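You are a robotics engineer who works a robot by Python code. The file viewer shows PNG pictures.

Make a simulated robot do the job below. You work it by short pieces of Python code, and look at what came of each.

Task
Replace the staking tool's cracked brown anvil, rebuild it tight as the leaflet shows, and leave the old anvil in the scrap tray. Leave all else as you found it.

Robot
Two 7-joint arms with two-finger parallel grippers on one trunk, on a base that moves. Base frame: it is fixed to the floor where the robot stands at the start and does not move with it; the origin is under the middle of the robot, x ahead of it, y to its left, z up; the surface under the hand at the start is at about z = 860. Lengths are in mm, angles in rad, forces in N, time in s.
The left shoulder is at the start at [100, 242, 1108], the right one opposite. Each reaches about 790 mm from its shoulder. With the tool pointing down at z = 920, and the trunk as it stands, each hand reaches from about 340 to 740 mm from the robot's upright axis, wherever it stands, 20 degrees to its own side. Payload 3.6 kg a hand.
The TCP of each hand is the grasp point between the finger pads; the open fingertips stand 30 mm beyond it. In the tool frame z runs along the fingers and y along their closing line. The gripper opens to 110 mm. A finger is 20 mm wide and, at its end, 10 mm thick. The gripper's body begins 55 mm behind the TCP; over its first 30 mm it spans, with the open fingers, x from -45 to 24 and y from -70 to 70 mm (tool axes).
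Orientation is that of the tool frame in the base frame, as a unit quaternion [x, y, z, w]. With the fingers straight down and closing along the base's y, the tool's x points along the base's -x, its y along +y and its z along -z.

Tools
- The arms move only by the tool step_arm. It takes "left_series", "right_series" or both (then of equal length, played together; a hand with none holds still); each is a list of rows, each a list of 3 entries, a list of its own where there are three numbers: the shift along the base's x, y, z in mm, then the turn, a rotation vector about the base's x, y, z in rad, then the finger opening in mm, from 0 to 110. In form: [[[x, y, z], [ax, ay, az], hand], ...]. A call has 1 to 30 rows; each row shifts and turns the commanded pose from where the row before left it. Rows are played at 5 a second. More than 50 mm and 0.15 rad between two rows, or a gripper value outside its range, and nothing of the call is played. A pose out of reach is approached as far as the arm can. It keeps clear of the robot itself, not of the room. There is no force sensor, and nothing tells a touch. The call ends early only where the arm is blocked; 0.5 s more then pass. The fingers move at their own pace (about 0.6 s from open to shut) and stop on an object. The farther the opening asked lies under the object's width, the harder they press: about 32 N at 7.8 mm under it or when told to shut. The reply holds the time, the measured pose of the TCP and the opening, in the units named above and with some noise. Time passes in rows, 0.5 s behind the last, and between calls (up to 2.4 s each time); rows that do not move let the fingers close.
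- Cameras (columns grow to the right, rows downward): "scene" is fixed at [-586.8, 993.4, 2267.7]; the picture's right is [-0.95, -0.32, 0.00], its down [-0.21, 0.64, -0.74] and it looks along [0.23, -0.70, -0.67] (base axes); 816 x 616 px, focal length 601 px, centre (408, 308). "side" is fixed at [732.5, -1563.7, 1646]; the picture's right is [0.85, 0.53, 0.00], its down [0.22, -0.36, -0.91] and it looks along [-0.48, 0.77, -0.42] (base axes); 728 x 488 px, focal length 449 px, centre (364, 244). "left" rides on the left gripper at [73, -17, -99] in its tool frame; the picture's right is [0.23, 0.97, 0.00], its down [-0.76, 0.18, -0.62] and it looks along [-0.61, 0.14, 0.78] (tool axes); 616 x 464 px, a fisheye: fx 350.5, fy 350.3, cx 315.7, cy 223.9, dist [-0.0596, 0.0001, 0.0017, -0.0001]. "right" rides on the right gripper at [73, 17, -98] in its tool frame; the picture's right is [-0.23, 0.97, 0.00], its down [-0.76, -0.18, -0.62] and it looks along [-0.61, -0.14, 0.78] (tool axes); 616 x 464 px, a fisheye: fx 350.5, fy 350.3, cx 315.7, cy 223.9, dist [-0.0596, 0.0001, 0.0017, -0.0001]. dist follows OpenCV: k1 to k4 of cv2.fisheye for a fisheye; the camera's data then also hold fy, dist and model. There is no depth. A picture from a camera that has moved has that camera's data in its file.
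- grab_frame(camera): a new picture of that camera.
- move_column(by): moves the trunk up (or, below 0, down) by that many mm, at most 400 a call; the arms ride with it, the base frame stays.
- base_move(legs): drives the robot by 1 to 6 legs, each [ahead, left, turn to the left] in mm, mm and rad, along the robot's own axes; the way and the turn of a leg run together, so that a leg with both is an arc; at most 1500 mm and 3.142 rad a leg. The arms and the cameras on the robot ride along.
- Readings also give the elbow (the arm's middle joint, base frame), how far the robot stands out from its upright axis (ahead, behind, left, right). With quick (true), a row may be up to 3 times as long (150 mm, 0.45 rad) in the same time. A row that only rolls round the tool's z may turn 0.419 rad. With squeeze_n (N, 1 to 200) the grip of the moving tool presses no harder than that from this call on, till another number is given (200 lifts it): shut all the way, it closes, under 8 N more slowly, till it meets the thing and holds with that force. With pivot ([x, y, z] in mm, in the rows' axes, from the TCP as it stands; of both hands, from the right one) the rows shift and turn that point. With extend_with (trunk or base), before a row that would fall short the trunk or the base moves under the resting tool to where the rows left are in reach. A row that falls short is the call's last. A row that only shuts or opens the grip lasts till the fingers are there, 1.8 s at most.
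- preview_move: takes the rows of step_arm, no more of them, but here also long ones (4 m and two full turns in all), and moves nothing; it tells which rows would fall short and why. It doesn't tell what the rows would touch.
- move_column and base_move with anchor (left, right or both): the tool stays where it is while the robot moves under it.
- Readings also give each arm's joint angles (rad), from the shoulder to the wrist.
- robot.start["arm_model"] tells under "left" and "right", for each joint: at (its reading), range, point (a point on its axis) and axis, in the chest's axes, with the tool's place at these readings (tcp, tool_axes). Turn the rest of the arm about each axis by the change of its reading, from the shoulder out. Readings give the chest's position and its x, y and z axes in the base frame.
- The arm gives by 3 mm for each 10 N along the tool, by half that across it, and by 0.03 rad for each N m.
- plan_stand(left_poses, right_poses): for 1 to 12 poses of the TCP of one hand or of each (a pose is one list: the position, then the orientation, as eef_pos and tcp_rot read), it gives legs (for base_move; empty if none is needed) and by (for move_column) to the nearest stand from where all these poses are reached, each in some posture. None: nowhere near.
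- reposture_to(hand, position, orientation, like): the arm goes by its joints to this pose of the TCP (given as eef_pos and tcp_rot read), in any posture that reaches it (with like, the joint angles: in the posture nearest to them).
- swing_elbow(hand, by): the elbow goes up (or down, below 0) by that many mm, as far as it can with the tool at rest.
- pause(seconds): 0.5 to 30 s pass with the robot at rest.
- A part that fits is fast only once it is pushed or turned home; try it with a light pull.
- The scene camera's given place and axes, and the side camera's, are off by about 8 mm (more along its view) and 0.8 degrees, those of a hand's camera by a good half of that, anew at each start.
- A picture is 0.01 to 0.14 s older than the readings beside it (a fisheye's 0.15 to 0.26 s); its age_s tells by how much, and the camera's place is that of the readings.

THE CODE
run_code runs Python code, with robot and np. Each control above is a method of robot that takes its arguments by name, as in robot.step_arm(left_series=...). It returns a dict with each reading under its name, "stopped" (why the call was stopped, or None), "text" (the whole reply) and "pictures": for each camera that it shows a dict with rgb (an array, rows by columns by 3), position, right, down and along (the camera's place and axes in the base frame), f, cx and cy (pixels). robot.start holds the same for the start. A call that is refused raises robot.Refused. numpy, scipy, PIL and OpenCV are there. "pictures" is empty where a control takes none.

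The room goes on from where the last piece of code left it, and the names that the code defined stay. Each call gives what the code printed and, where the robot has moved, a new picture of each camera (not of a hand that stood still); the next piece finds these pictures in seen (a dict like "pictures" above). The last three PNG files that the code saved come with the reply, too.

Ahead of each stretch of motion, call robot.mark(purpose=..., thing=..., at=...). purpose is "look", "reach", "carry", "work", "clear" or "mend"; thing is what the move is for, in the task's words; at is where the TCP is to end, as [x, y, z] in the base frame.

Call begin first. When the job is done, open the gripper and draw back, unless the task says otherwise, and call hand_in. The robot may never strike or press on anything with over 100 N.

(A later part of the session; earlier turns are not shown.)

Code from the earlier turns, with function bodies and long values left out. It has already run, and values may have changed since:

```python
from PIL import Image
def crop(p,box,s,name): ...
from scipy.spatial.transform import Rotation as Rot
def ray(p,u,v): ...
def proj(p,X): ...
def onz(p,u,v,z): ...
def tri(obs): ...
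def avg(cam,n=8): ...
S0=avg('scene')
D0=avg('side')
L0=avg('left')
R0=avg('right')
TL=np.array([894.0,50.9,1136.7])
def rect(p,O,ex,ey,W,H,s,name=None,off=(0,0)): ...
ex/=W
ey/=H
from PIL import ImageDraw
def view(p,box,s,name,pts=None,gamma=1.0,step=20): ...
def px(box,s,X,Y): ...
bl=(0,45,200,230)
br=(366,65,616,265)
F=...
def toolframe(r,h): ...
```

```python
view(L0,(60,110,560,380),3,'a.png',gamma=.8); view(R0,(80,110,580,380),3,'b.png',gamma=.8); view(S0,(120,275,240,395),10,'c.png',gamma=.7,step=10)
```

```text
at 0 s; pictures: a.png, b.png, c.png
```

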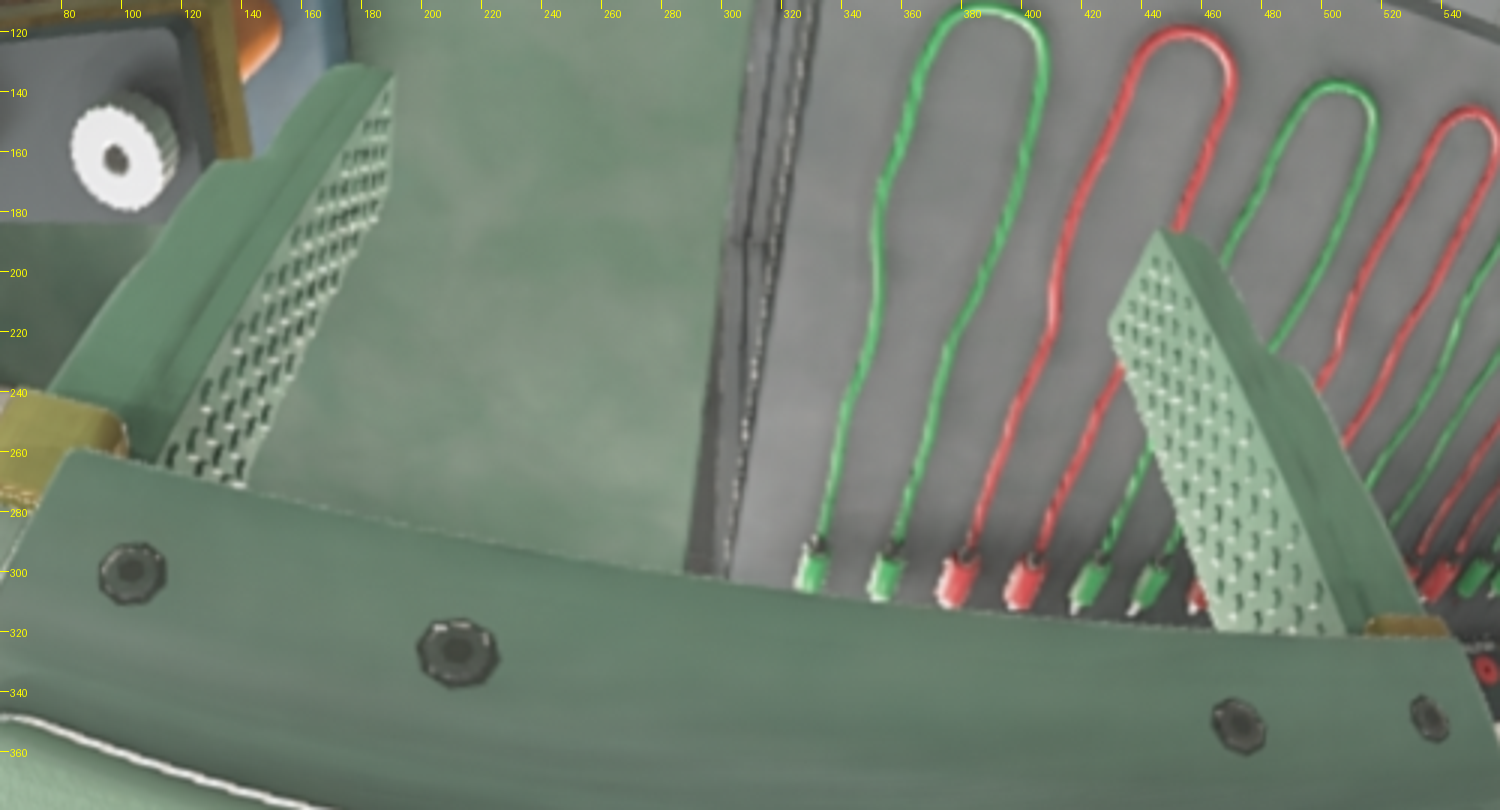

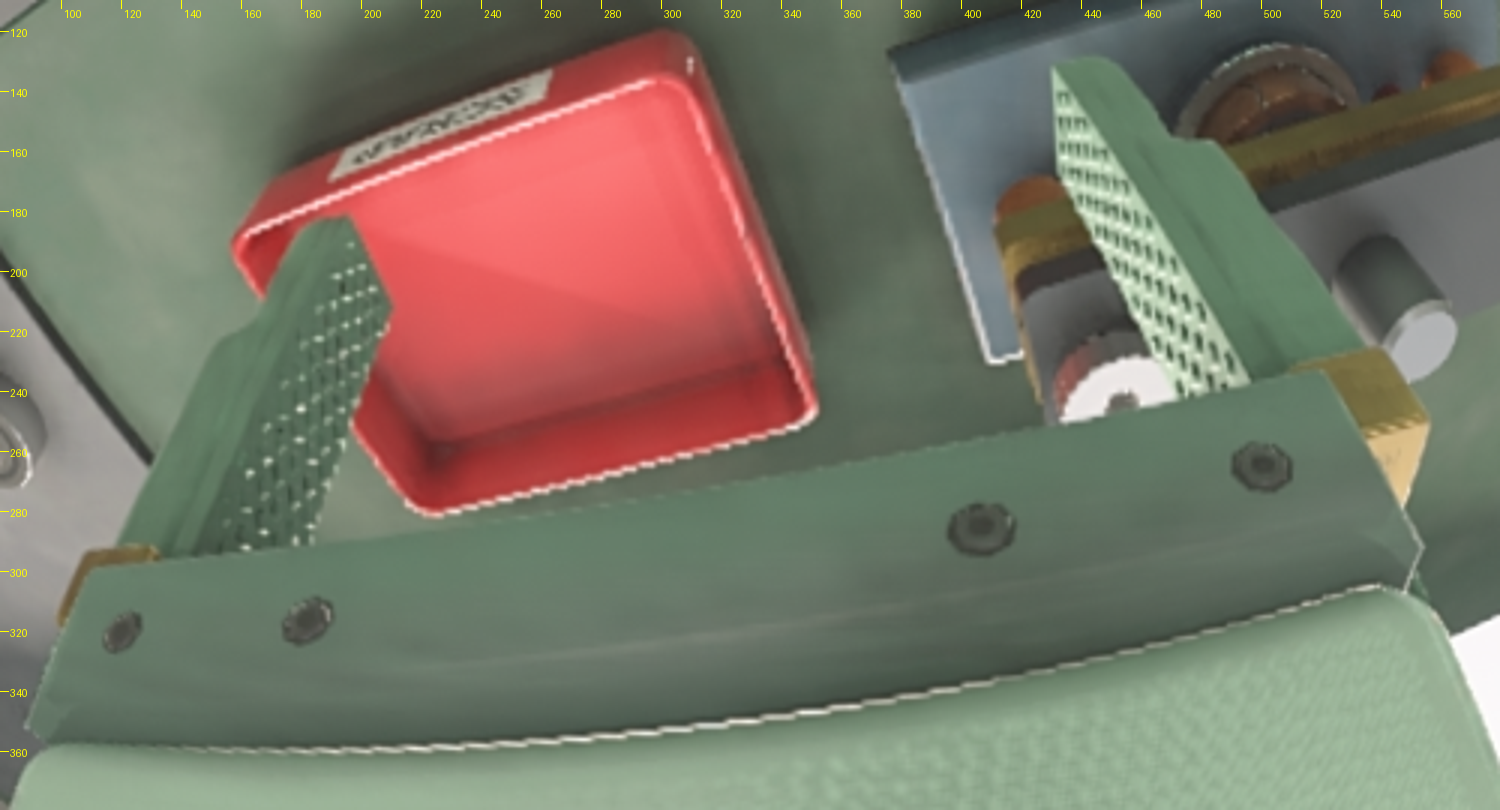

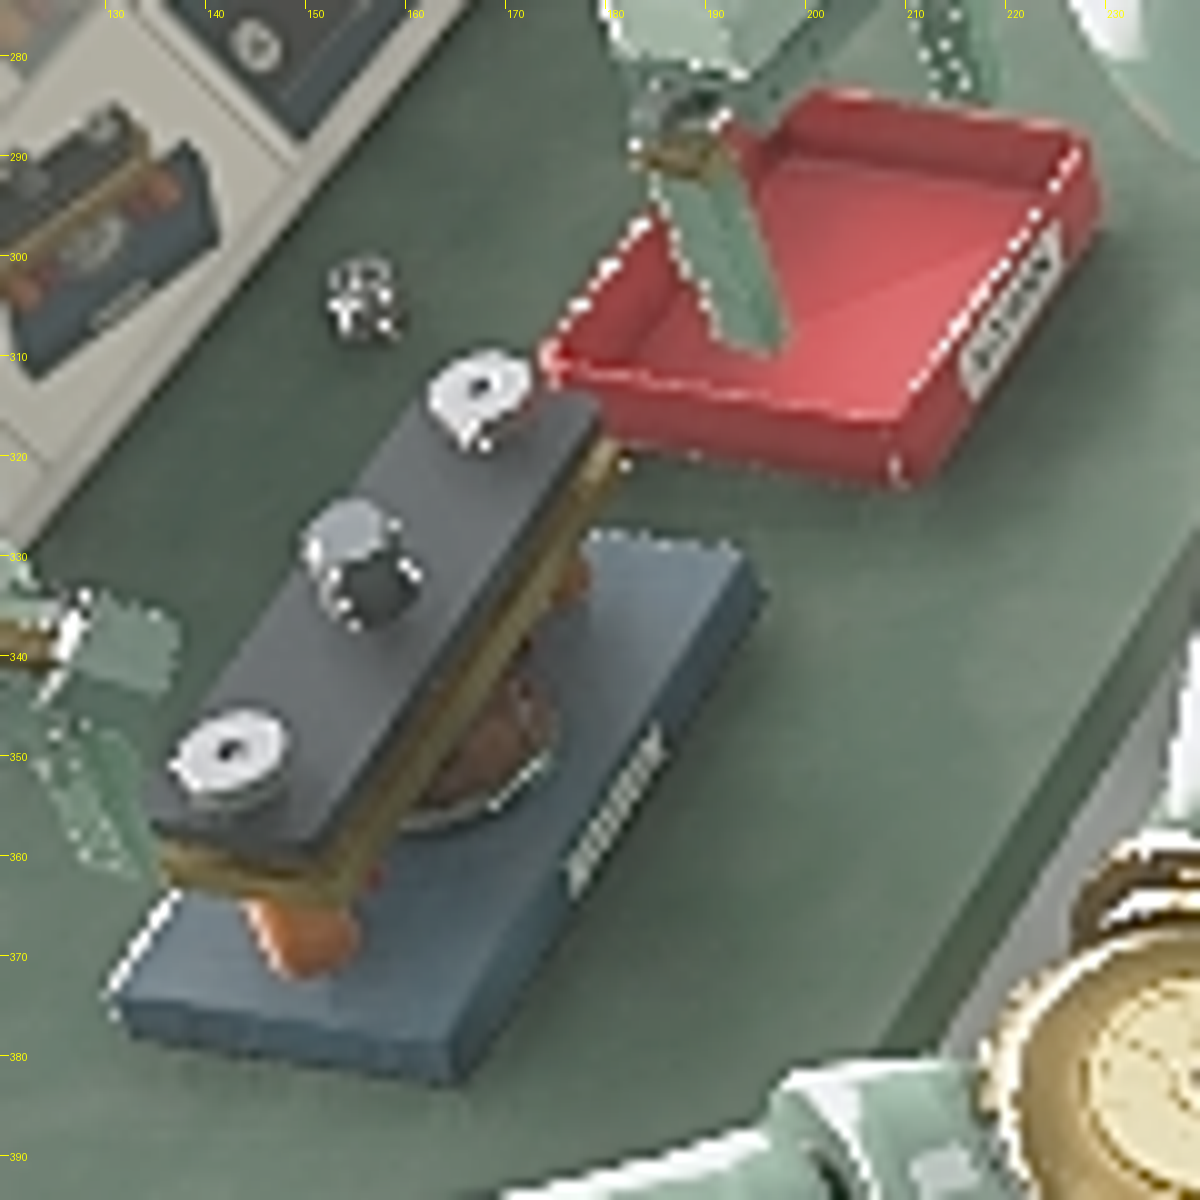

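```python
for h in('left','right'):
    rows=[];Ms=[]
    for i in range(12):
        r=robot.grab_frame(camera=h);p=r['pictures'][h]
        if i==0: print(r['text'])
        try:
            t,R=toolframe(r,h)
        except Exception as e:
            t,R=toolframe(robot.start,h)
        rows.append(np.r_[t,p['position'],R.T@(p['position']-t)]);Ms.append(R.T@np.array([p['right'],p['down'],p['along']]).T)
    rows=np.array(rows);print(rows.mean(0).round(2),rows.std(0).round(2));print(np.mean(Ms,0).round(4),np.std(Ms,0).round(4))
```

```text
taken
[ 465.7   252.5  1070.9   393.9   235.5  1168.9    71.77  -17.14  -98.  ] [0. 0. 0. 0. 0. 0. 0. 0. 0.]
[[ 2.297e-01 -7.603e-01 -6.074e-01]
 [ 9.732e-01  1.798e-01  1.430e-01]
 [ 4.000e-04 -6.241e-01  7.814e-01]] [[0. 0. 0.]
 [0. 0. 0.]
 [0. 0. 0.]]
taken
[ 456.1  -135.2  1031.    382.9  -117.2  1128.7    73.59   18.    -97.41] [0. 0. 0. 0. 0. 0. 0. 0. 0.]
[[-2.273e-01 -7.592e-01 -6.098e-01]
 [ 9.738e-01 -1.771e-01 -1.425e-01]
 [ 2.000e-04 -6.262e-01  7.797e-01]] [[0. 0. 0.]
 [0. 0. 0.]
 [0. 0. 0.]]
at 0 s; pictures: none, as the robot has not moved
```

```python
from scipy.optimize import least_squares
def orth(M):
    U,_,Vt=np.linalg.svd(M);return U@Vt
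MN={'left':(np.array([72.3,-17.1,-98.]),orth(np.array([[.2275,.9738,0],[-.7612,.1778,-.6236],[-.6072,.1419,.7817]]).T)),
    'right':(np.array([72.3,17.3,-97.8]),orth(np.array([[-.2275,.9738,0],[-.7612,-.1778,-.6236],[-.6072,-.1419,.7817]]).T))}
def camR(p): return orth(np.array([p['right'],p['down'],p['along']]).T)
def tool_of(p,h):
    R=camR(p)@MN[h][1].T; return p['position']-R@MN[h][0],R
def corr(p,d):
    q=dict(p);R=camR(p);q['position']=p['position']+R@d[:3];R2=R@Rot.from_rotvec(d[3:]).as_matrix()
    q['right'],q['down'],q['along']=R2.T;return q
PICS={'L0':('left',L0),'R0':('right',R0),'S0':('scene',S0),'D0':('side',D0)}
OBS=[]  # (pic, feature, u, v, sigma)
def add(pic,box,s,d,sig=.7):
    for k,v in d.items(): OBS.append((pic,k,*px(box,s,*v[:2]),v[2] if len(v)>2 else sig))
add('L0',(60,110),3,{'s1-':(132,573),'s2-':(458,652),'s2+':(1239,726),'s1+':(1430,718),'fn-':(395,73),'ff-':(392,190,2),'fn+':(1160,229),'ff+':(1108,325)})
add('R0',(80,110),3,{'s1-':(122,632),'s2-':(307,620),'s2+':(982,529),'s1+':(1262,466),'fn-':(350,214),'ff-':(394,310),'fn+':(1052,66),'ff+':(1058,180,2)})
add('L0',bl,6,{'nutL':(593,707),'knob':(157,778),'bFLt':(978,101),'bFLb':(1031,71),'bFRt':(99,270)})
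add('R0',br,5,{'nutL':(1233,602),'nutR':(440,899),'knob':(941,800),'bFLt':(1058,97),'bFLb':(1005,55),'bFRt':(73,364),'bFRb':(47,310),'bBRt':(215,832)})
add('S0',(120,275),10,{'nutL':(231,750),'nutR':(481,387),'knob':(350,527),'bFLt':(447,1045),'bFLb':(459,1085),'bFRt':(745,547),'bFRb':(768,595),'bBLt':(108,995)},.5)
add('D0',(505,225),10,{'nutL':(550,122),'nutR':(528,292),'knob':(548,165,1),'bBRt':(652,583),'bBRb':(645,630),'bFLt':(358,285,1),'bBLt':(668,335,1),'bFRt':(308,540,1)},.6)
PAR={'cx':548.,'cy':10.,'yaw':.14,'z0':860.,'bh':22.,'bl':105.,'bw':58.,'d':78.,'zn':965.,'zk':985.,'fw':9.,'fz':30.,
 's1x':24.,'s1y':50.,'s1z':-62.,'s2x':24.,'s2y':25.,'s2z':-62.}
PRI={'z0':(860,4),'fz':(30,.5),'fw':(9,2),'s1x':(24,2),'s2x':(24,2)}
for c in('left','right','scene','side'):
    for i in range(6):
        PAR[c+str(i)]=0.
        PRI[c+str(i)]=(0,(3. if i<3 else .006) if c in('left','right') else ((6. if i<2 else 12.) if i<3 else .01))
def W(q,a,b,z):  # tool coords: a = depth (ahead), b = along (left)
    c,s=np.cos(q['yaw']),np.sin(q['yaw']);return np.array([q['cx']+c*a-s*b,q['cy']+s*a+c*b,z])
EXTRA={}
def feat(q,k,pic):
    h,p=PICS[pic]
    if k in EXTRA: return EXTRA[k](q,pic)
    if k[0] in 'sf' and k[-1] in '+-':
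        t,R=tool_of(p,h);sg=1 if k[-1]=='+' else -1
        if k[0]=='s': v=[q[k[:2]+'x'],sg*q[k[:2]+'y'],q[k[:2]+'z']]
        else: v=[q['fw']*(1 if k[1]=='n' else -1),sg*p.get('gap',110.)/2,q['fz']]
        return t+R@np.array(v)
    if k=='nutL':return W(q,0,q['d'],q['zn'])
    if k=='nutR':return W(q,0,-q['d'],q['zn'])
    if k=='knob':return W(q,0,0,q['zk'])
    if k[0]=='b':return W(q,q['bw']*(-1 if k[1]=='F' else 1),q['bl']*(1 if k[2]=='L' else -1),q['z0']+(q['bh'] if k[3]=='t' else 0))
    return np.array([q[k+'_x'],q[k+'_y'],q[k+'_z']])
def cam(p,h,q=None):
    q=q or PAR;return corr(p,np.array([q[h+str(i)] for i in range(6)]))
def solve(show=True):
    keys=list(PAR)
    def res(x):
        q=dict(zip(keys,x));C={n:cam(p,h,q) for n,(h,p) in PICS.items()}
        r=[(proj(C[pic],feat(q,k,pic))-[u,v])/s for pic,k,u,v,s in OBS]
        return np.r_[np.ravel(r),[(q[k]-m)/s for k,(m,s) in PRI.items()]]
    o=least_squares(res,[PAR[k] for k in keys],loss='soft_l1',f_scale=1.5,x_scale='jac')
    PAR.update(zip(keys,map(float,o.x)));sd=np.sqrt(np.diag(np.linalg.pinv(o.jac.T@o.jac)))
    print('; '.join(f'{k} {PAR[k]:.{4 if abs(s)<.03 else 1}f}±{s:.{4 if abs(s)<.03 else 1}f}' for k,s in zip(keys,sd)))
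    r=o.fun[:2*len(OBS)].reshape(-1,2);print('rms',np.sqrt((r**2).mean()))
    for ob,e in zip(OBS,r):
        if np.abs(e).max()>1.8: print(ob[:2],(e*ob[4]).round(1))
solve()
print(feat(PAR,'nutL','L0'),feat(PAR,'nutR','L0'))
```

```text
cx 539.9±0.8; cy 20.7±0.4; yaw 0.1509±0.0028; z0 858.0±1.4; bh 20.5±1.0; bl 104.7±0.4; bw 53.7±0.4; d 78.0±0.4; zn 965.8±1.0; zk 980.6±1.0; fw 9.6±0.2; fz 30.0±0.5; s1x 23.7±0.7; s1y 44.8±0.6; s1z -62.9±0.7; s2x 23.9±0.8; s2y 24.5±0.4; s2z -63.0±0.8; left0 -1.3±0.4; left1 -3.1±0.6; left2 2.9±0.6; left3 -0.0045±0.0034; left4 -0.0006±0.0028; left5 0.0043±0.0016; right0 0.3±0.4; right1 2.0±0.6; right2 -9.7±0.6; right3 0.0025±0.0034; right4 0.0023±0.0029; right5 0.0039±0.0017; scene0 -0.7±5.7; scene1 2.2±6.0; scene2 15.6±10.2; scene3 -0.0115±0.0033; scene4 -0.0003±0.0033; scene5 -0.0070±0.0054; side0 -0.5±5.6; side1 1.4±5.6; side2 1.2±10.4; side3 0.0007±0.0044; side4 -0.0050±0.0037; side5 0.0055±0.0077
rms 0.5398388491202795
[528.1226654   97.82611885 965.75618436] [551.57914191 -56.40333953 965.75618436]
at 0 s; pictures: none, as the robot has not moved
```

```python
def circ(c,r,n=36): 
    a=np.linspace(0,2*np.pi,n,endpoint=False);return np.array(c)+np.c_[r*np.cos(a),r*np.sin(a),0*a]
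def rectpts(hw,hl,z,q=None,st=5):
    q=q or PAR
    return np.array([W(q,a,b,z) for a in(-hw,hw) for b in np.linspace(-hl,hl,int(2*hl/st)+1)]+[W(q,a,b,z) for b in(-hl,hl) for a in np.linspace(-hw,hw,int(2*hw/st)+1)])
def loc(X):
    c,s=np.cos(PAR['yaw']),np.sin(PAR['yaw']);d=np.array(X)-[PAR['cx'],PAR['cy'],0];return np.array([c*d[0]+s*d[1],-s*d[0]+c*d[1],d[2]])
CL=cam(L0,'left');CR=cam(R0,'right');CS=cam(S0,'scene');CD=cam(D0,'side')
for nm,a,b in[('tp top FL',(712,443),(1262,388)),('tp bot FL',(738,418),(1218,366)),('gp top FL',(785,390),(1190,345)),('gp bot FL',(808,357),(1148,311))]:
    X,r=tri([(CL,*px(bl,6,*a)),(CR,*px(br,5,*b))]);print(nm,loc(X).round(1),r)
pts=np.vstack([circ(W(PAR,0,s*78,z),15) for s in(1,-1) for z in(965.8,954)]+[circ(W(PAR,0,0,z),11) for z in(980.6,950)]+[rectpts(27,95,950),circ(W(PAR,0,0,885),35)])
view(L0,bl,6,'a.png',proj(CL,pts));view(R0,br,5,'b.png',proj(CR,pts))
```

```text
tp top FL [-28.9  95.4 951. ] [array([ 0. , -0.2]), array([0. , 0.2])]
tp bot FL [-27.8  93.2 940.3] [array([ 0. , -0.1]), array([0. , 0.1])]
gp top FL [-26.9  94.8 930. ] [array([-0.2,  0.6]), array([-0.1, -0.6])]
gp bot FL [-27.9  93.  918.8] [array([-0. ,  0.1]), array([-0. , -0.1])]
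at 0 s; pictures: a.png, b.png
```

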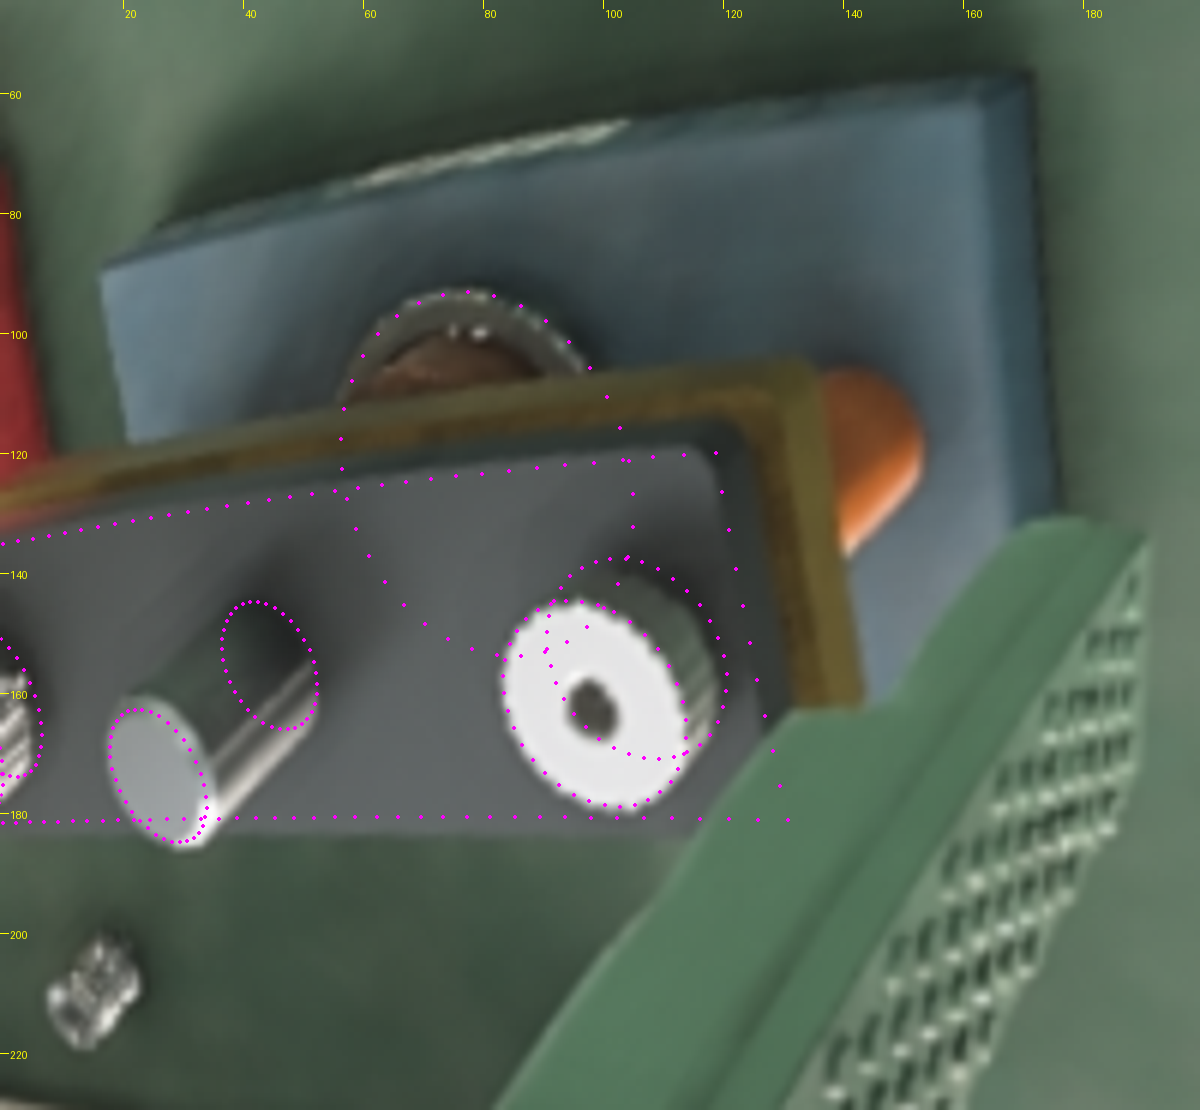

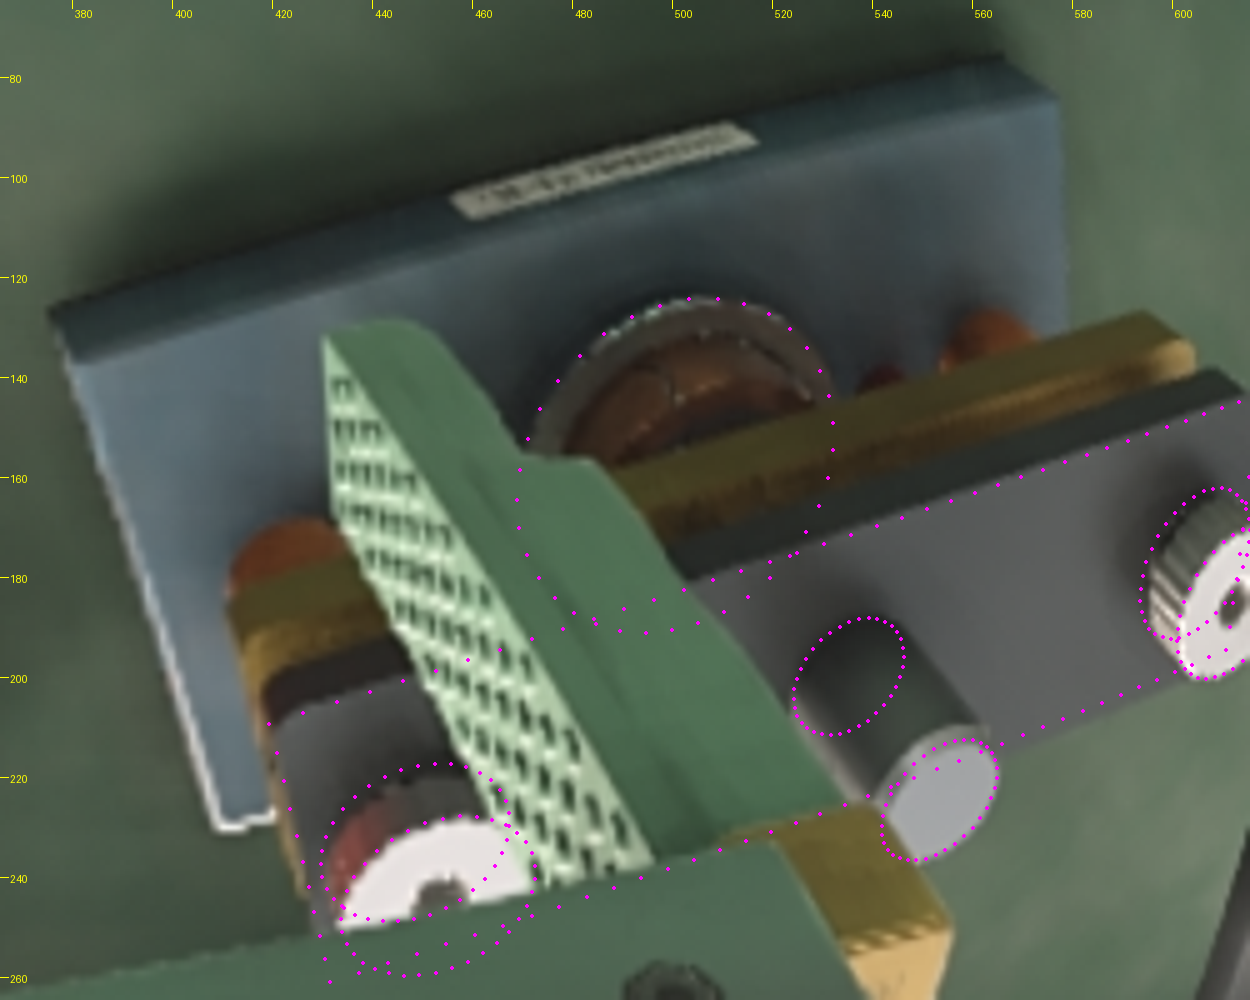

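```python
RD=np.diag([-1.,1,-1])
def Ry(yaw): return Rot.from_rotvec([0,0,yaw]).as_matrix()@RD
CMD={'left':dict(p=np.array([465.8,252.4,1071.]),yaw=0.,g=110.),'right':dict(p=np.array([455.1,-134.7,1031.]),yaw=0.,g=110.)}
print(tool_of(L0,'left'),tool_of(R0,'right'))
def pv(h,rows):
    try: r=robot.preview_move(**{h+'_series':rows});print(r['text'])
    except robot.Refused as e: print('refused',e)
d=(np.array([528.1,97.8,1030])-CMD['left']['p'])
for y0 in(-4.0,-4.5):
    pv('left',[[list(d/10),[0,0,y0/10],50]]*10+[[[0,0,-46],[0,0,0],50]]+[[[0,0,0],[0,0,.4],50]]*16)
d=(np.array([551.6,-56.4,1030])-CMD['right']['p'])
pv('right',[[list(d/10),[0,0,-4.5/10],50]]*10+[[[0,0,-46],[0,0,0],50]]+[[[0,0,0],[0,0,.4],50]]*16)
# bench outline
for uv in[(310,120),(298,260),(326,5),(170,97)]: print(onz(CL,*uv,859).round())
for uv in[(0,190),(150,70),(320,0)]: print(onz(CR,*uv,859).round())
```

```text
(array([ 466.26087319,  252.59186184, 1070.94351838]), array([[-9.99999717e-01, -3.26262039e-04,  6.78293341e-04],
       [-3.26481788e-04,  9.99999894e-01, -3.23887604e-04],
       [-6.78187597e-04, -3.24108963e-04, -9.99999718e-01]])) (array([ 455.12992498, -134.57664937, 1030.8618173 ]), array([[-9.99999700e-01, -1.90986321e-04, -7.50075922e-04],
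       [-1.90292855e-04,  9.99999555e-01, -9.24491338e-04],
       [ 7.50252153e-04, -9.24348327e-04, -9.99999291e-01]]))
left hand would fall short: row 26, 27 (row 26: joint 3, 5, 7 at its end (1 is at the shoulder); short by 1.0 mm and 0.07 rad; another posture of the arm reaches the last pose; with extend_with the robot looks for a place from which the rows are in reach)
every row is in reach
right hand would fall short: row 24, 25, 26, 27 (row 24: joint 7 at its end (1 is at the shoulder); short by 0.0 mm and 0.279 rad; another posture of the arm reaches the last pose; with extend_with the robot looks for a place from which the rows are in reach)
[514. 257. 859.]
[694. 281. 859.]
[403. 246. 859.]
[512. 119. 859.]
[ 431. -585.  859.]
[ 396. -266.  859.]
[ 383. -113.  859.]
at 0 s; pictures: scene, side
```

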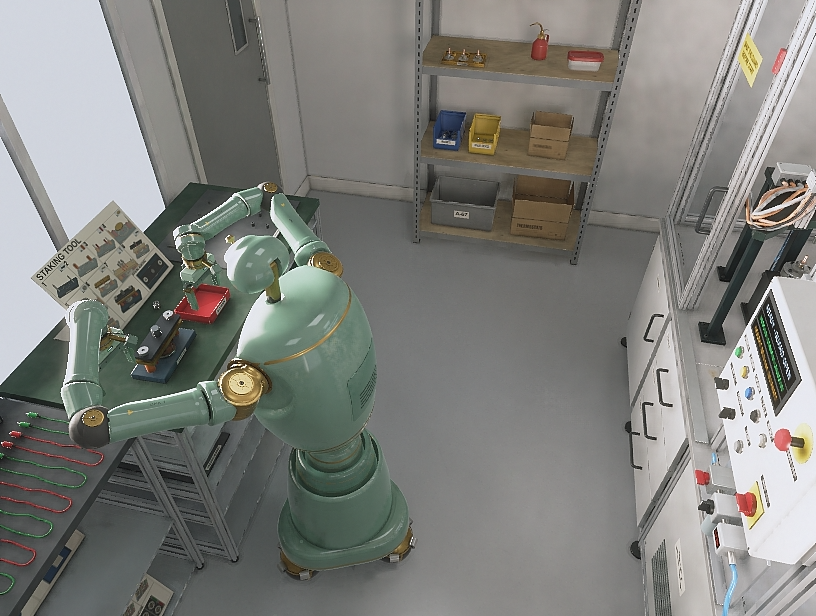

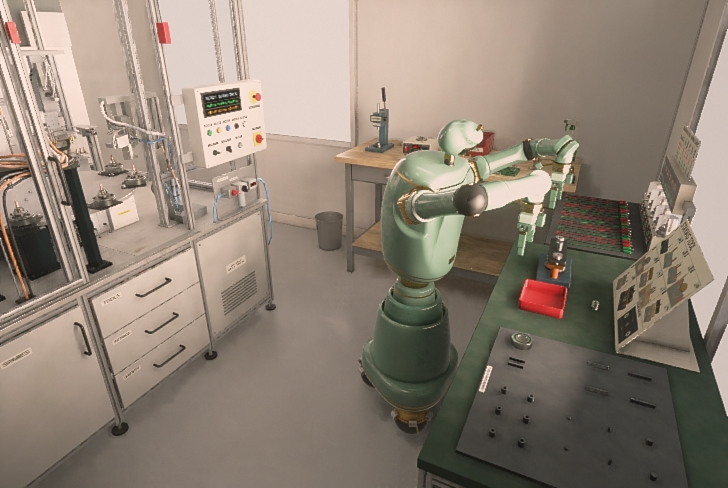

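```python
LOG=[]
def seg(h,st,p=None,yaw=None,g=None,n=None,v=40.):
    p=st['p'] if p is None else np.array(p,float);yaw=st['yaw'] if yaw is None else yaw;g=st['g'] if g is None else g
    d=p-st['p'];dy=yaw-st['yaw'];L=np.linalg.norm(d)
    lim=.41 if L<1e-6 else .149
    n=max(n or 1,int(np.ceil(L/v-1e-9)),int(np.ceil(abs(dy)/lim-1e-9)))
    rows=[[[float(x) for x in d/n],[0.,0.,float(dy/n)],float(st['g']+(g-st['g'])*(i+1)/n)] for i in range(n)]
    st.update(p=p.copy(),yaw=yaw,g=g);return rows
def build(h,wps):
    st=dict(CMD[h]);rows=[]
    for w in wps: rows+=seg(h,st,**w)
    return rows,st
def report(r):
    for h in('left','right'):
        t,R=toolframe(r,h);e=Rot.from_matrix(R@Ry(CMD[h]['yaw']).T).as_rotvec()
        print(h,'cmd',CMD[h]['p'].round(1),round(CMD[h]['yaw'],3),'err',(t-CMD[h]['p']).round(1),e.round(3),'gap',r[h+'_finger_gap'],'j',r[h+'_joint angles'])
    print('t',r['t'],'stopped',r['stopped'],'chest',r['chest position'])
def go(left=None,right=None,quiet=False,**kw):
    global LAST
    S={};ST={}
    for h,w in(('left',left),('right',right)):
        if w: S[h],ST[h]=build(h,w)
    n=max(map(len,S.values()))
    for h in S: S[h]+=[[[0.,0.,0.],[0.,0.,0.],S[h][-1][2]]]*(n-len(S[h]))
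    for i in range(0,n,30):
        r=robot.step_arm(**{h+'_series':S[h][i:i+30] for h in S},**kw);LAST=r;LOG.append(r)
        for h in S:
            for row in S[h][i:i+30]: CMD[h]['p']=CMD[h]['p']+row[0];CMD[h]['yaw']+=row[1][2];CMD[h]['g']=row[2]
        if r['stopped']: print('STOPPED',r['text']);break
    if not quiet: report(r)
    return r
def snap(h,name,n=4):
    p=avg(h,n)
    if h in CMD:
        p['gap']=LAST[h+'_finger_gap'];t,R=tool_of(p,h)
        print(name,'tool',t.round(2),'d',(t-CMD[h]['p']).round(2),Rot.from_matrix(R@Ry(CMD[h]['yaw']).T).as_rotvec().round(4))
    PICS[name]=(h,p);return p
CMD['left']['p']=np.array([466.2,252.5,1070.9]);CMD['right']['p']=np.array([455.1,-134.6,1030.9])
robot.mark(purpose='reach',thing='left thumb nut',at=[528,98,984])
r=go(left=[dict(p=[528.1,97.8,1020],yaw=-4.2,g=50)])
print(r['text'])
L1=snap('left','L1');R1=snap('right','R1');S1=snap('scene','S1',8)
C=cam(L1,'left');pts=np.vstack([circ(W(PAR,0,s*78,z),15) for s in(1,-1) for z in(965.8,957)]+[circ(W(PAR,0,0,z),11) for z in(980.6,950)]+[rectpts(28,94,950),rectpts(PAR['bw'],PAR['bl'],PAR['z0']+PAR['bh'])])
view(L1,(0,0,616,330),2.5,'a.png',proj(C,pts))
rect(S1,TL-10*ex-10*ey,ex,ey,W_ if 0 else 446,320,3,'b.png');
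```

```text
left cmd [ 528.1   97.8 1020. ] -4.2 err [-0.8  0.7 -1.7] [ 0.     0.004 -0.002] gap 49.5 j [1.791, 0.408, -1.244, 1.592, 2.512, -2.435, -2.082]
right cmd [ 455.1 -134.6 1030.9] 0.0 err [ 1.  -1.1  0.1] [0.    0.004 0.   ] gap 110.0 j [2.274, 0.625, -1.78, 1.937, -1.758, 1.829, -2.457]
t 7.0 stopped None chest [81.0, 1.6, 1112.6]
t: 7.0
left_eef_pos: [527.3, 98.5, 1018.3]
left_tcp_rot: [0.863, -0.506, -0.002, 0.001]
left_finger_gap: 49.5
left_joint angles: [1.791, 0.408, -1.244, 1.592, 2.512, -2.435, -2.082]
left_elbow: [397.8, 341.4, 1120.3]
right_eef_pos: [456.1, -135.7, 1031.0]
right_tcp_rot: [0.0, 1.0, 0.0, -0.002]
right_finger_gap: 110.0
right_joint angles: [2.274, 0.625, -1.78, 1.937, -1.758, 1.829, -2.457]
right_elbow: [343.3, -399.1, 1228.9]
left joints allow a turn about the tool's z of: [1.222, -5.934]
trunk travel left (down, up): [-225.0, 538.0]
robot x, y, heading: [1.4, 5.8, -0.001]
stands out: [603.0, 272.0, 411.0, 467.0]
chest position: [81.0, 1.6, 1112.6]
chest axes: [[0.975, 0.0, -0.2223], [0.0, 1.0, 0.0001], [0.2223, -0.0001, 0.975]]
L1 tool [ 526.79   96.49 1017.9 ] d [-1.31 -1.31 -2.1 ] [-0.0019  0.0021 -0.0027]
R1 tool [ 455.26 -135.08 1030.91] d [ 0.16 -0.48  0.01] [-0.0009  0.0014  0.0002]
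at 7 s; pictures: scene, left, side, a.png, b.png
```

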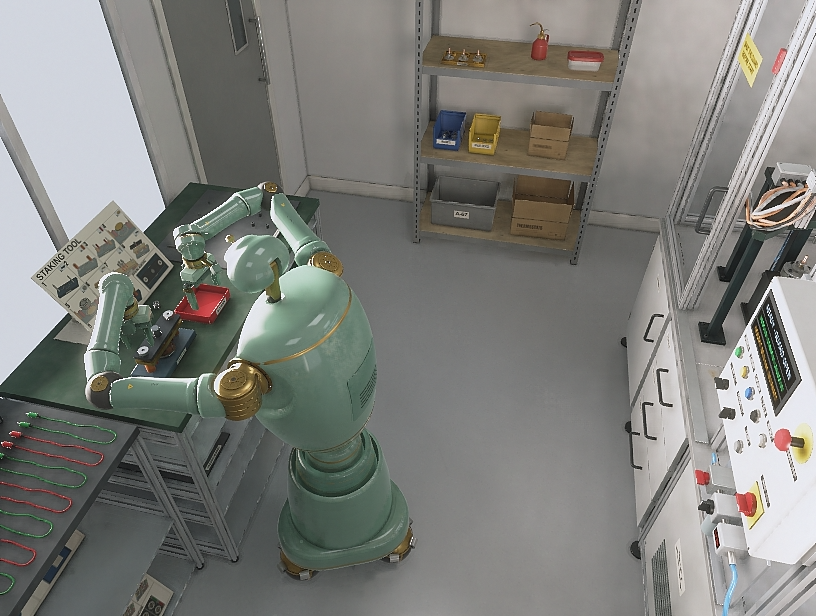

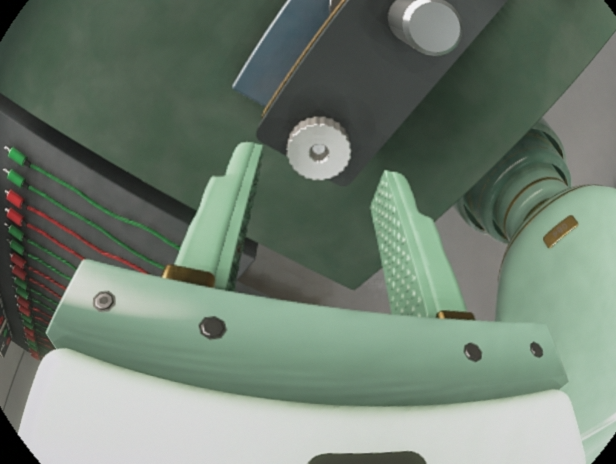

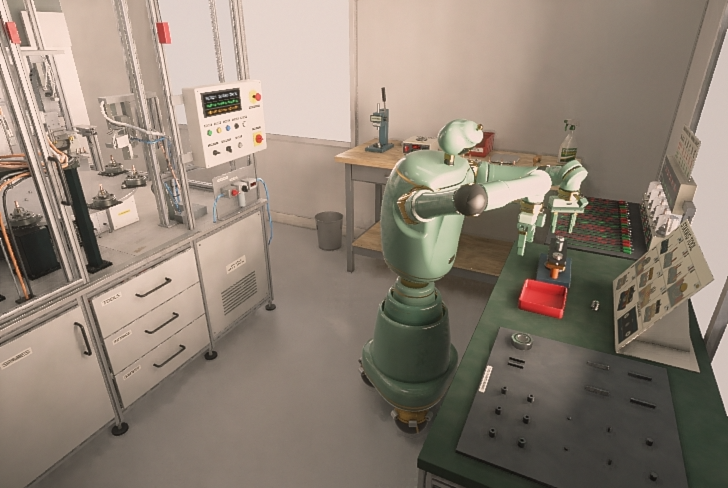

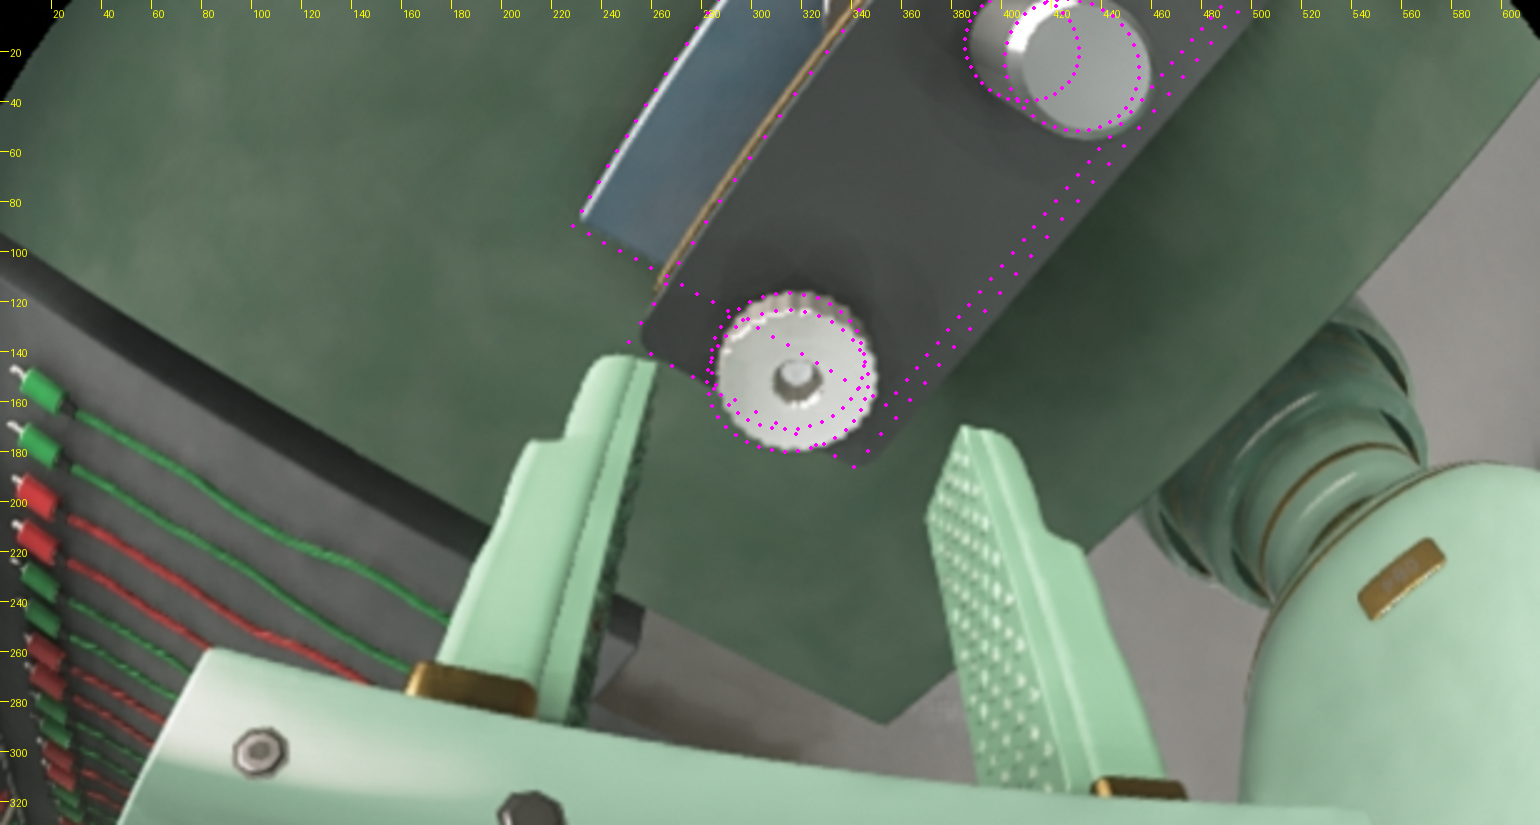

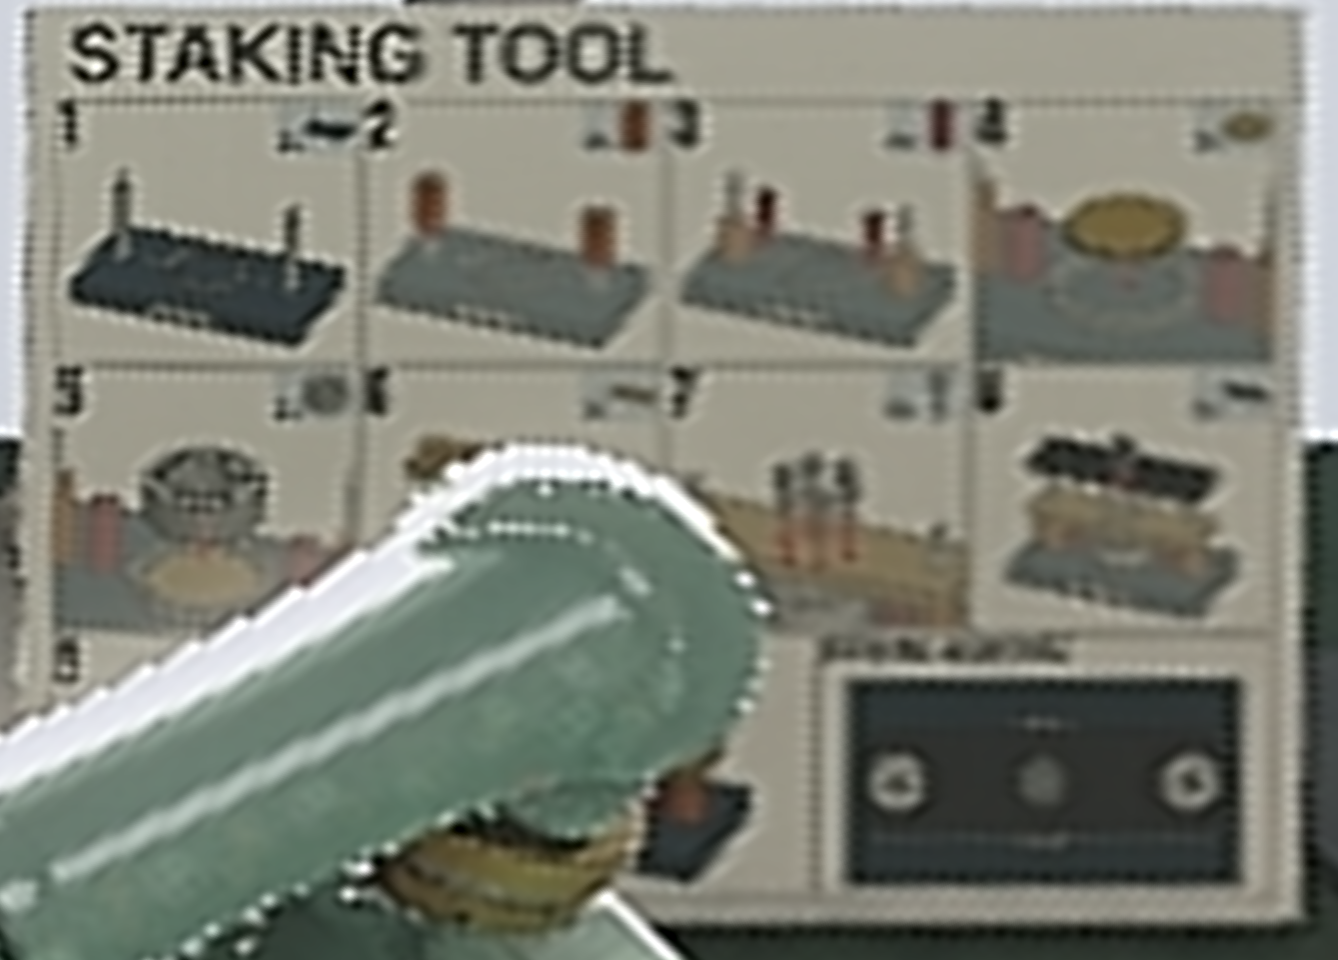

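```python
print(list(r['pictures']))
if 'left' in r['pictures']: print(tool_of(r['pictures']['left'],'left')[0])
print(tool_of(seen['left'],'left')[0])
L1=snap('left','L1')
view(L1,(220,0,480,230),5,'a.png',gamma=.8)
```

```text
[]
[ 526.79283774   96.48511873 1017.90365922]
L1 tool [ 526.79   96.49 1017.9 ] d [-1.31 -1.31 -2.1 ] [-0.0019  0.0021 -0.0027]
at 7 s; pictures: a.png
```

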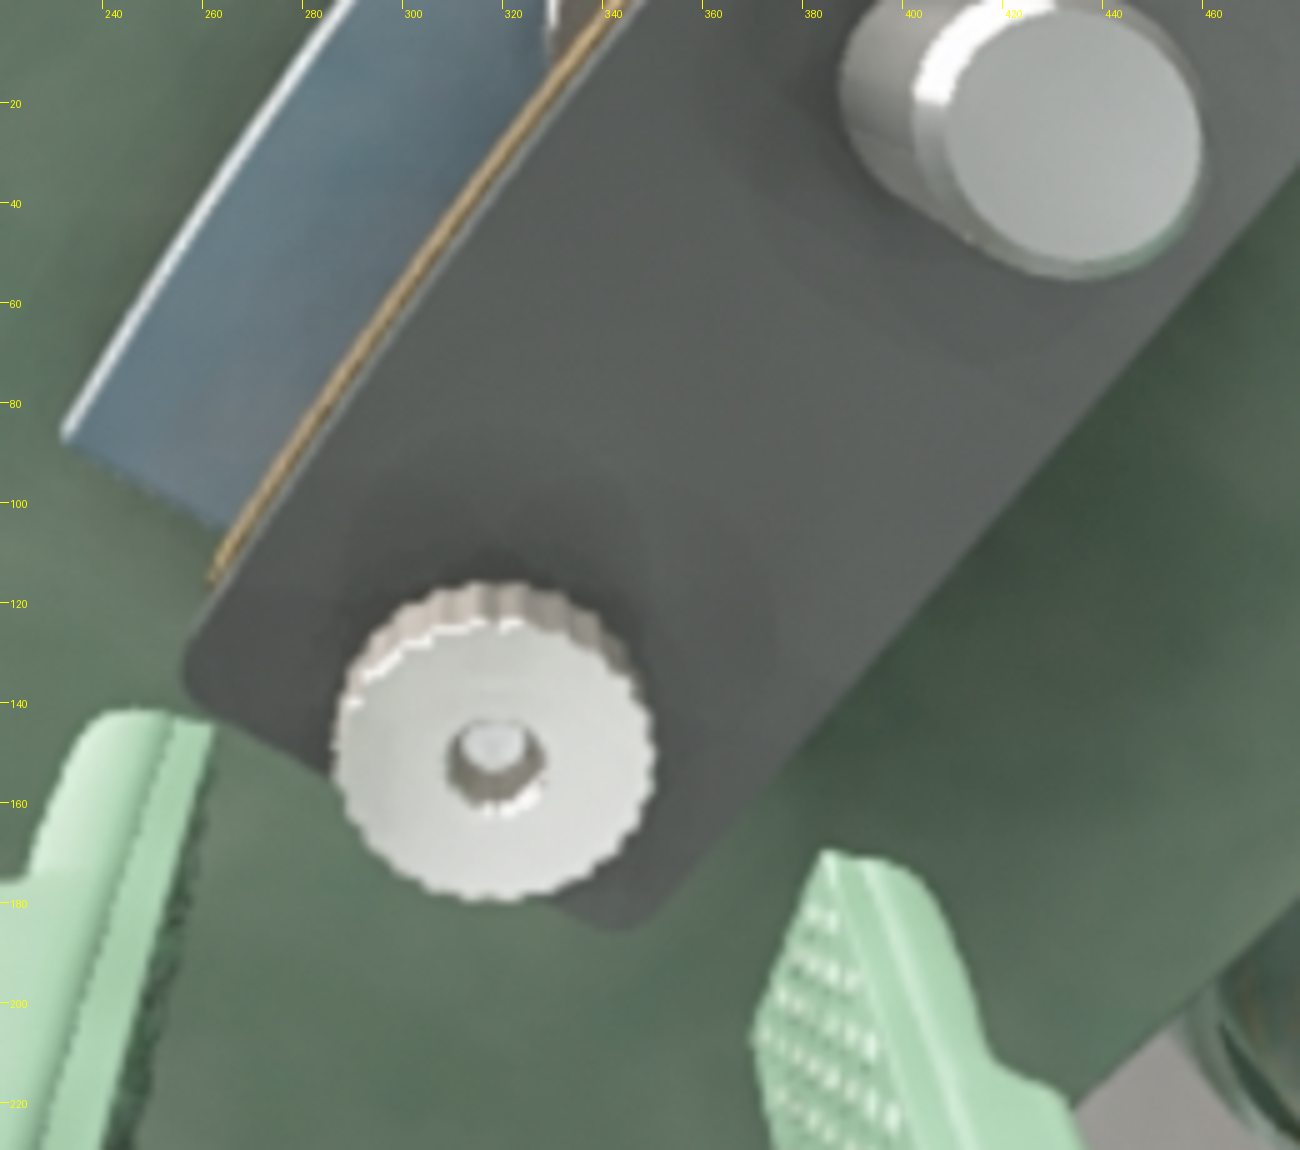

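```python
add('L1',(220,0),5,{'nutL':(495,761,.4),'knob':(1071,133,.6),'bBLt':(62,440),'fn-':(216,723),'fn+':(823,849),'ff+':(750,1035)})
solve()
print(feat(PAR,'nutL','L0'),feat(PAR,'nutR','L0'))
C=cam(L1,'left');t,R=tool_of(L1,'left');X=onz(C,*px((220,0),5,495,761),PAR['zn']);print(X,R.T@(X-t))
```

```text
cx 538.9±0.3; cy 19.7±0.2; yaw 0.1473±0.0025; z0 858.8±1.2; bh 20.5±1.0; bl 104.2±0.3; bw 53.5±0.3; d 77.4±0.3; zn 966.3±0.8; zk 981.6±0.8; fw 9.7±0.1; fz 30.0±0.5; s1x 23.9±0.7; s1y 44.7±0.5; s1z -63.1±0.7; s2x 24.1±0.7; s2y 24.4±0.3; s2z -63.3±0.7; left0 -0.9±0.4; left1 -3.1±0.6; left2 2.8±0.5; left3 -0.0051±0.0032; left4 -0.0055±0.0022; left5 0.0050±0.0015; right0 0.4±0.4; right1 2.3±0.6; right2 -9.7±0.6; right3 0.0047±0.0033; right4 0.0010±0.0022; right5 0.0041±0.0016; scene0 -1.1±5.7; scene1 1.7±5.9; scene2 20.3±10.6; scene3 -0.0123±0.0033; scene4 -0.0003±0.0033; scene5 -0.0049±0.0053; side0 -0.9±5.6; side1 1.1±5.6; side2 3.2±10.5; side3 0.0015±0.0044; side4 -0.0050±0.0037; side5 0.0072±0.0079
rms 0.7081179907296787
('L1', 'bBLt') [-0.2  1.6]
('L1', 'fn-') [1.6 1.2]
[527.53031932  96.2712451  966.27663431] [550.25864432 -56.93854967 966.27663431]
[527.52017588  96.18642406 966.27663431] [ 0.58452553 -0.63042885 51.62585428]
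at 7 s; pictures: none, as the robot has not moved
```

```python
r=go(left=[dict(p=[528.3,97.1,986],g=44,n=3),dict(g=0)])
L2=snap('left','L2')
C=cam(L2,'left');t,R=tool_of(L2,'left')
view(L2,(220,90,440,300),5,'a.png',proj(C,circ(feat(PAR,'nutL','L0'),15)),gamma=.9)
```

```text
left cmd [528.3  97.1 986. ] -4.2 err [-1.6  1.4 -1.8] [ 0.     0.004 -0.002] gap 28.6 j [1.698, 0.412, -1.227, 1.62, 2.412, -2.407, -2.107]
right cmd [ 455.1 -134.6 1030.9] 0.0 err [ 1.2 -0.9  0.1] [0.    0.004 0.   ] gap 110.0 j [2.274, 0.625, -1.78, 1.937, -1.758, 1.829, -2.457]
t 8.7 stopped None chest [81.2, 1.8, 1112.6]
L2 tool [528.26  97.41 983.7 ] d [-0.04  0.31 -2.3 ] [ 0.0013  0.0026 -0.0029]
at 9 s; pictures: scene, left, side, a.png
```

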